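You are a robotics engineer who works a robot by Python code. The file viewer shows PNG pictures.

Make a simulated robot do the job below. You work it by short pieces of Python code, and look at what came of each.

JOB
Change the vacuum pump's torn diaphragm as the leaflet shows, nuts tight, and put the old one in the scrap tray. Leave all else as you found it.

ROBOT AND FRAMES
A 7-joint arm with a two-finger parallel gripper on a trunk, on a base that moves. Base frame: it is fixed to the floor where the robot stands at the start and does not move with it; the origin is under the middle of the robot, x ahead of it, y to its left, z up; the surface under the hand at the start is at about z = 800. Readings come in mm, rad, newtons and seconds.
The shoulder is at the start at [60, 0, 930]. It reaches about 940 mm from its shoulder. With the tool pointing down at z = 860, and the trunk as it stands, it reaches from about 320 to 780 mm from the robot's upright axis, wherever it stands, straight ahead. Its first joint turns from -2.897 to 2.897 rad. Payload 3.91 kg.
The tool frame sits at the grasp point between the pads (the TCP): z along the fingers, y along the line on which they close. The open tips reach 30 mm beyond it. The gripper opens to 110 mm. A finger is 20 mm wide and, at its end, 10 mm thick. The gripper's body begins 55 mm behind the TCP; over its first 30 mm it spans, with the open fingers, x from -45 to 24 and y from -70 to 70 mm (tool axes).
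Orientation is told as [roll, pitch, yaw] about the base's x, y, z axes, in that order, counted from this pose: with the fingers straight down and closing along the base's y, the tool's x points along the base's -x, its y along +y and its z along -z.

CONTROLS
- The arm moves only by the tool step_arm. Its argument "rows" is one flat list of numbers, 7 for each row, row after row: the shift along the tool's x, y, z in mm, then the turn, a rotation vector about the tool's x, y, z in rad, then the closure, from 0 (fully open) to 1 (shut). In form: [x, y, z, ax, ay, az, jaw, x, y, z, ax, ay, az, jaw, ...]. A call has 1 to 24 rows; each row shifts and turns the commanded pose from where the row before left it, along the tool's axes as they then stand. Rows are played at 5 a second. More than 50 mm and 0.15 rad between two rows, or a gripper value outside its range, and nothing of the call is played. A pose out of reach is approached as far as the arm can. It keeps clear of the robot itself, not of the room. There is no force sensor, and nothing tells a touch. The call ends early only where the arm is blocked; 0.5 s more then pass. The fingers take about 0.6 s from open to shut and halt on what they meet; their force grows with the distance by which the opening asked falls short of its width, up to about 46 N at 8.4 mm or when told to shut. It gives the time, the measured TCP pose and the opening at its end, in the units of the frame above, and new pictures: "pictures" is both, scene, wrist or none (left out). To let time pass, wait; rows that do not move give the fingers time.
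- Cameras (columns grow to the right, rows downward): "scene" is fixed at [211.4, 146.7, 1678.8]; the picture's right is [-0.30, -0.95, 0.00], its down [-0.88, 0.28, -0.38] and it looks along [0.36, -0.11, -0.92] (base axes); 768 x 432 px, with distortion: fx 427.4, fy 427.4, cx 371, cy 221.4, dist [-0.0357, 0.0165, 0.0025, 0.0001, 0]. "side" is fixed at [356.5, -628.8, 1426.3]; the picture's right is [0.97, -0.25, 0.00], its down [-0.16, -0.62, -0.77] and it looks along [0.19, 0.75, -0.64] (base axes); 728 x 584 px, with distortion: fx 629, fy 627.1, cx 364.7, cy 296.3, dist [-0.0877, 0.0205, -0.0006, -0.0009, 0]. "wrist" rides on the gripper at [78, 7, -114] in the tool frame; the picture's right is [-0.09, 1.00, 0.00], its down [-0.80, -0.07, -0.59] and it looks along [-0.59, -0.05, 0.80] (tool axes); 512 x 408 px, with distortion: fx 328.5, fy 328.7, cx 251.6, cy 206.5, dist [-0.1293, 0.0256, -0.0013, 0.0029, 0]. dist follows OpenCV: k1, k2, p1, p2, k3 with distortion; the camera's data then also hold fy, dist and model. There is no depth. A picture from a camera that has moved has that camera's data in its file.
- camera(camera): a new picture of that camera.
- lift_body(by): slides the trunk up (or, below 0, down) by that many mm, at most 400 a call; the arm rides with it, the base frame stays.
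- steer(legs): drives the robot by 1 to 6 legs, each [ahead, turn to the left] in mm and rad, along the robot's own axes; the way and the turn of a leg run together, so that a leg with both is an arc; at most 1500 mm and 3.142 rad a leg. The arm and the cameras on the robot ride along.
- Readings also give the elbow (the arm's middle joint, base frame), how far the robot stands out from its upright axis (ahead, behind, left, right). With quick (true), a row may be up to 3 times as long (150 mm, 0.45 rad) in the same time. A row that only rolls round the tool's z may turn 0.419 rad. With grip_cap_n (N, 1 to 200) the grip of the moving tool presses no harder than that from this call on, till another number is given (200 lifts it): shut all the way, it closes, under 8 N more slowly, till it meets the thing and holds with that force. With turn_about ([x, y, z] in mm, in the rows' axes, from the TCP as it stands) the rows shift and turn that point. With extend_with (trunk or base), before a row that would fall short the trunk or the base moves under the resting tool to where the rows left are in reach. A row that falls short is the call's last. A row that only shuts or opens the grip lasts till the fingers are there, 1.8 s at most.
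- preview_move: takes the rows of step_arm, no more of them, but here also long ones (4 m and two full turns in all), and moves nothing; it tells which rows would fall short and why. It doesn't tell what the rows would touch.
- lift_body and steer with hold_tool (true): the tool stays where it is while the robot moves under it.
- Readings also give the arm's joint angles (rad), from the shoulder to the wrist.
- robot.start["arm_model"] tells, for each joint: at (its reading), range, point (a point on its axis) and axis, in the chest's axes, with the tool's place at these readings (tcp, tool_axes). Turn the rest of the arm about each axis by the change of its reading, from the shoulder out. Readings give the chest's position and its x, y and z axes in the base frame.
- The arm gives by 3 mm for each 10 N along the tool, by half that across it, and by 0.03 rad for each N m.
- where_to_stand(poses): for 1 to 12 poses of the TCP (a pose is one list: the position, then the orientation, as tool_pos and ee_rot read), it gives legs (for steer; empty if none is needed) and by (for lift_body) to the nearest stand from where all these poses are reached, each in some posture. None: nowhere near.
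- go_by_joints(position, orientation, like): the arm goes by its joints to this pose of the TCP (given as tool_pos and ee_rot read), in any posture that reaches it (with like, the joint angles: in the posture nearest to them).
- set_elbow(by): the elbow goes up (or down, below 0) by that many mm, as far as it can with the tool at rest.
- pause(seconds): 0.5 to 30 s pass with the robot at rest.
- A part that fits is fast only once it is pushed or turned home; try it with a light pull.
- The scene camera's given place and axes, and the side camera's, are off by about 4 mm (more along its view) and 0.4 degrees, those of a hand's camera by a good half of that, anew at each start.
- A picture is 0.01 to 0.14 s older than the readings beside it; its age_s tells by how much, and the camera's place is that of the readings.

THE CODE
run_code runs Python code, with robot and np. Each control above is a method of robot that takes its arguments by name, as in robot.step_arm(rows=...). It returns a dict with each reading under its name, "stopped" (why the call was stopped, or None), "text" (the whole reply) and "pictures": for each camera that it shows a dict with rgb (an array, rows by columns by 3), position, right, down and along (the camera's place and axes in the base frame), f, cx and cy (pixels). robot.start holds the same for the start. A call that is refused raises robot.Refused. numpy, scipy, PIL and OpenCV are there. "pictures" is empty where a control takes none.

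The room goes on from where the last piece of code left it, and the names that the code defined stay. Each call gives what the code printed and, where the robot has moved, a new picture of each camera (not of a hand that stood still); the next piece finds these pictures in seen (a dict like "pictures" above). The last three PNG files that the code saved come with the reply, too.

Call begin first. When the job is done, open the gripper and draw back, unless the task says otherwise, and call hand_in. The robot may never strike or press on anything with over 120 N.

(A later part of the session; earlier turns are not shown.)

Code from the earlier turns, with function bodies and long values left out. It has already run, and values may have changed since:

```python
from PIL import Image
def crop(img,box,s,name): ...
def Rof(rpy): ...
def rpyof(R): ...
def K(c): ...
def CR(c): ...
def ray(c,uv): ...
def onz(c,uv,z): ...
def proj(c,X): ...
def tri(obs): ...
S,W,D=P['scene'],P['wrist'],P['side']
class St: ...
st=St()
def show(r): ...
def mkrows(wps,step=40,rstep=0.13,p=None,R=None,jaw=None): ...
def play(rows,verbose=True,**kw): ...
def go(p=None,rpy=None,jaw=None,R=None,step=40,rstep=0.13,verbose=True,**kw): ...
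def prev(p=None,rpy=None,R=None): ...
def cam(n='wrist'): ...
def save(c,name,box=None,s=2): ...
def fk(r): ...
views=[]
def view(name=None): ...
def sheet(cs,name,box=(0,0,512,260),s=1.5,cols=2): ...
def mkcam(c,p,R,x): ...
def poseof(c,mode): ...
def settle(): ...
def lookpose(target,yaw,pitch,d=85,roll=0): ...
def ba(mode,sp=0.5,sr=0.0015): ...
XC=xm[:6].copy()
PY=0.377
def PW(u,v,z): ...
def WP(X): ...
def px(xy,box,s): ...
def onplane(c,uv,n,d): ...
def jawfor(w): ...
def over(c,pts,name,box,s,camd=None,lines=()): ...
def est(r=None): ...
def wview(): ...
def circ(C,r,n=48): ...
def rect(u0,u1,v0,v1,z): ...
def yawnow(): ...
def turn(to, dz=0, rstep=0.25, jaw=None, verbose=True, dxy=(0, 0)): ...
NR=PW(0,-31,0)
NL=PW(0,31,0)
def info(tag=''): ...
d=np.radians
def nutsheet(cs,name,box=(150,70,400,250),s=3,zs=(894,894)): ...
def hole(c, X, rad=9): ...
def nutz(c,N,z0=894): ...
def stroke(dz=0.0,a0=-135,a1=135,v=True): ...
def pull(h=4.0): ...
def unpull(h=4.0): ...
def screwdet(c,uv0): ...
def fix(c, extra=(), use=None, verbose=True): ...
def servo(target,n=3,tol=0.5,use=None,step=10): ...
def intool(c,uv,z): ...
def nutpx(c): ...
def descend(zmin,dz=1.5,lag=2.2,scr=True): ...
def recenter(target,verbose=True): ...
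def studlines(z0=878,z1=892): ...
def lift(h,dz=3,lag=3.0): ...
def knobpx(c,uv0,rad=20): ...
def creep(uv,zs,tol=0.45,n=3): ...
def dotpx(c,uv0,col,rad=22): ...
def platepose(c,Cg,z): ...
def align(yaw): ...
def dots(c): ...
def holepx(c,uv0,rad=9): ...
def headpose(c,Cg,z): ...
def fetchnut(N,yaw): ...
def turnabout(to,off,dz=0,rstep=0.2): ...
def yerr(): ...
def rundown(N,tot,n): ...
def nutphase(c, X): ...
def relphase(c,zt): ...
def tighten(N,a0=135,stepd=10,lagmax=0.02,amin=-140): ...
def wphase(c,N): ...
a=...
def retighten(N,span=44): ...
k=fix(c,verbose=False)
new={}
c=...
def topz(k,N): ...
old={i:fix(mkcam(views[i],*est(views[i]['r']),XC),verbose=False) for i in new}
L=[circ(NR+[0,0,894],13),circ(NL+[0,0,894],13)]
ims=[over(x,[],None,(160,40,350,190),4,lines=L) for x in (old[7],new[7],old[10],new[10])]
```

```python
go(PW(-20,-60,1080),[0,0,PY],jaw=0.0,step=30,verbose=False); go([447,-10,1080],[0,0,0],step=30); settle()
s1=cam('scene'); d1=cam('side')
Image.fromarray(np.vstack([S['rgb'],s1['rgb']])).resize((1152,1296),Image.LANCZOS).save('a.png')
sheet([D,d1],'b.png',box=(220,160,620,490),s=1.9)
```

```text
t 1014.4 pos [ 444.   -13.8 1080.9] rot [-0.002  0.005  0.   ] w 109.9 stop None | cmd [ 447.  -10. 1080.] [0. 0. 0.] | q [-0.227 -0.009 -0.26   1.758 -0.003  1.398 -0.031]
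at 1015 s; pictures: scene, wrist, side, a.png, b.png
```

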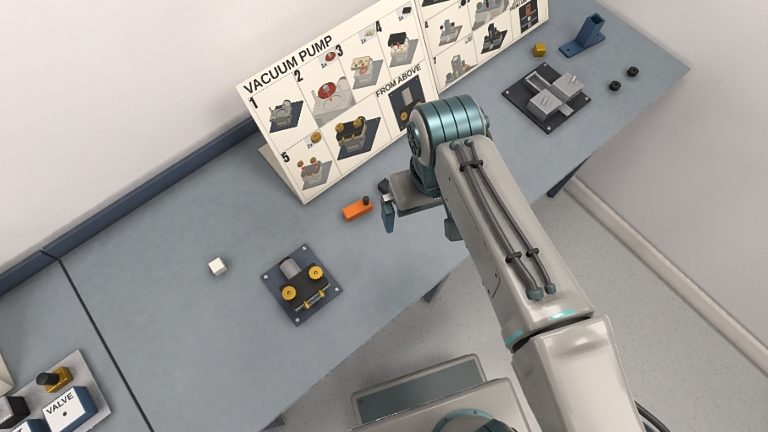

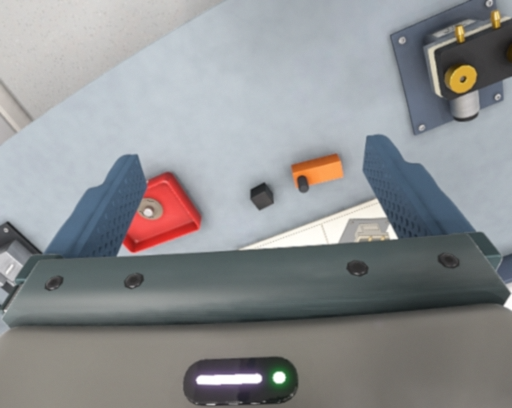

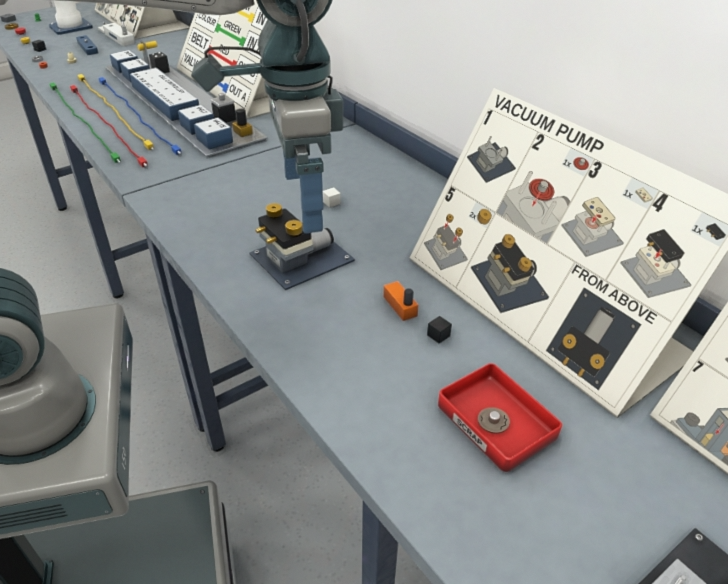

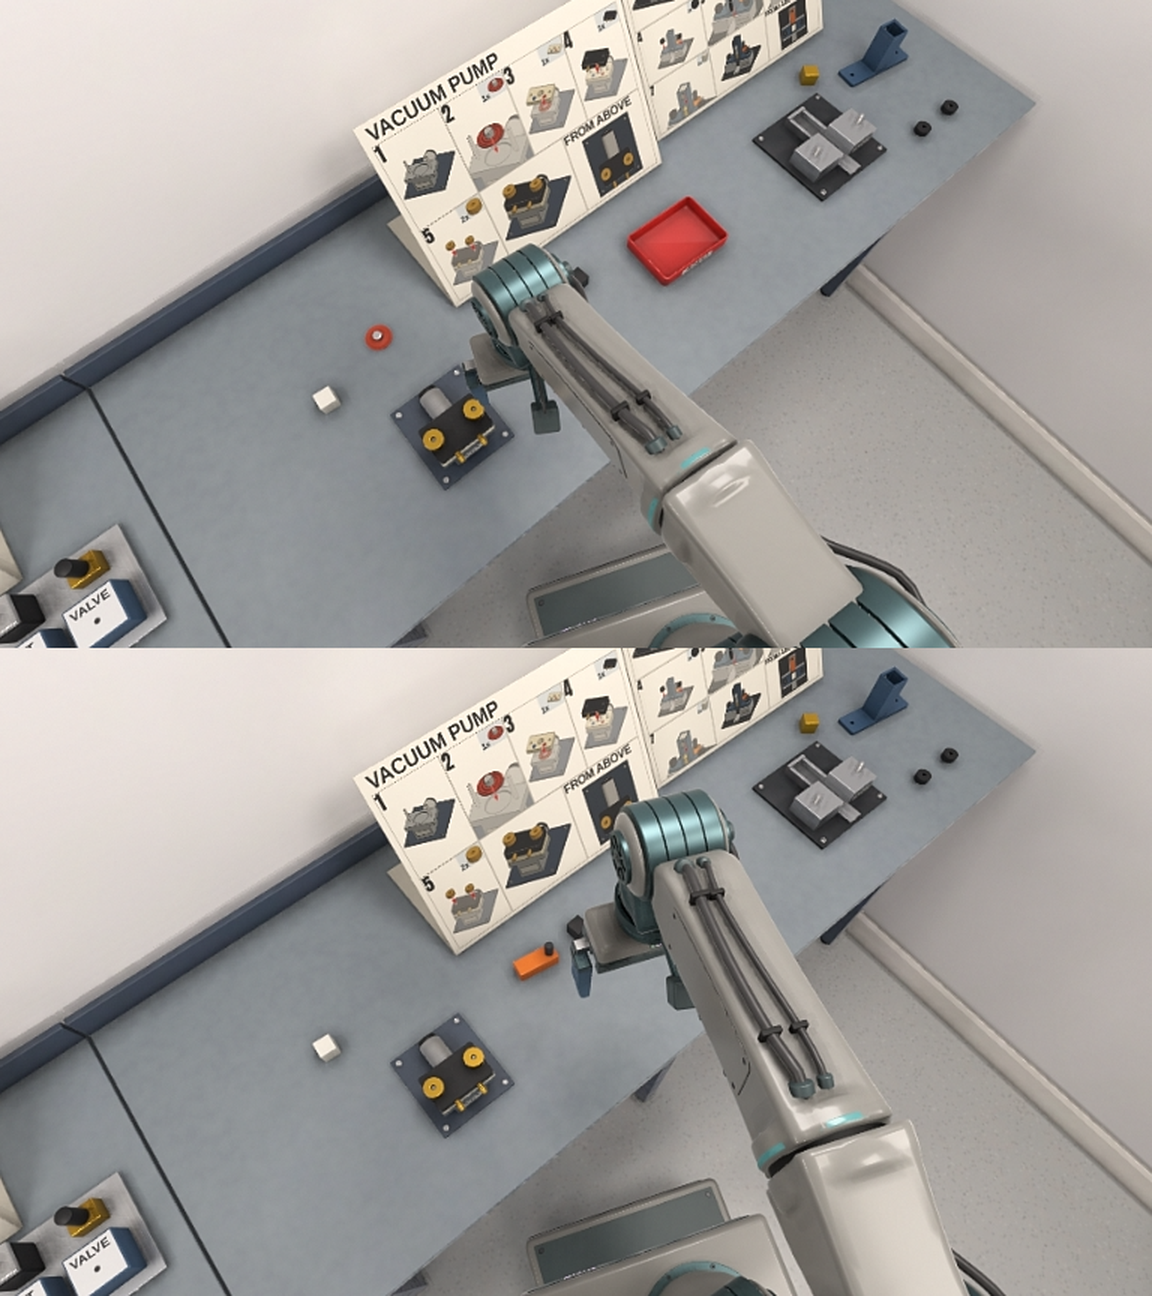

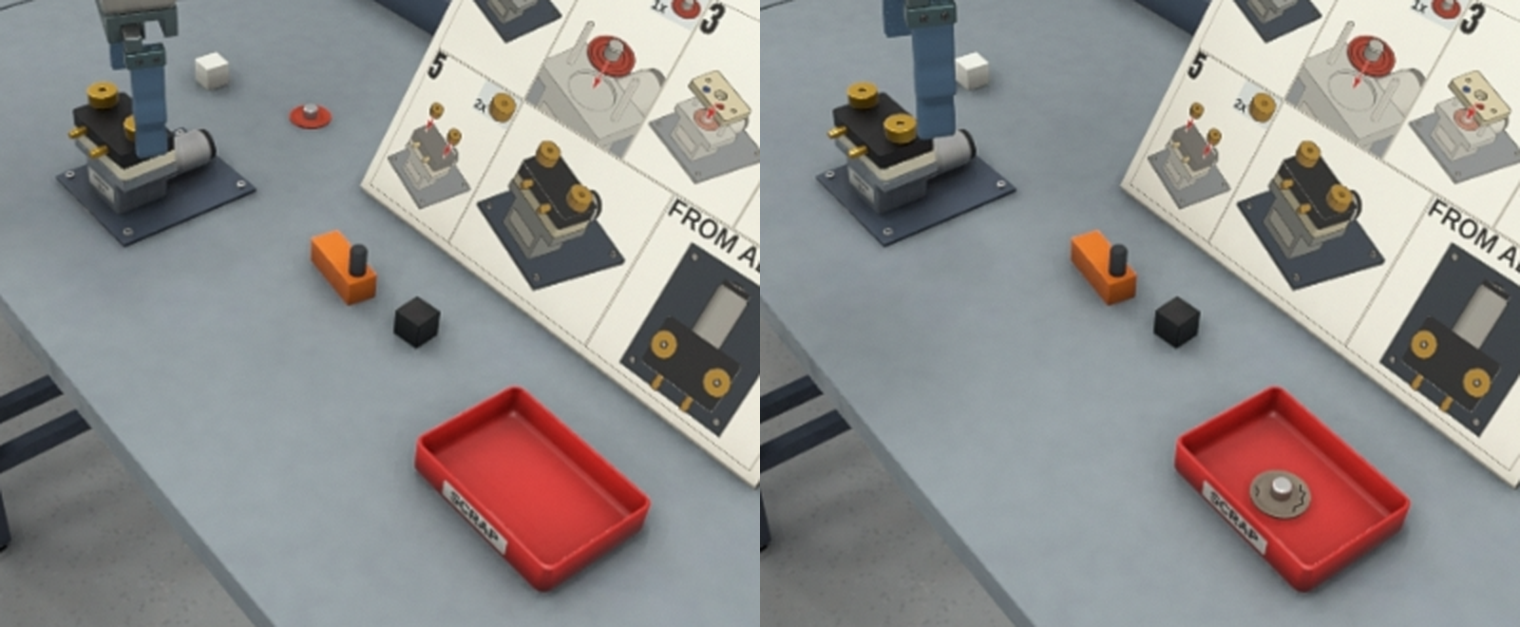

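Request:
hand_in()

```text
Handed in.
```

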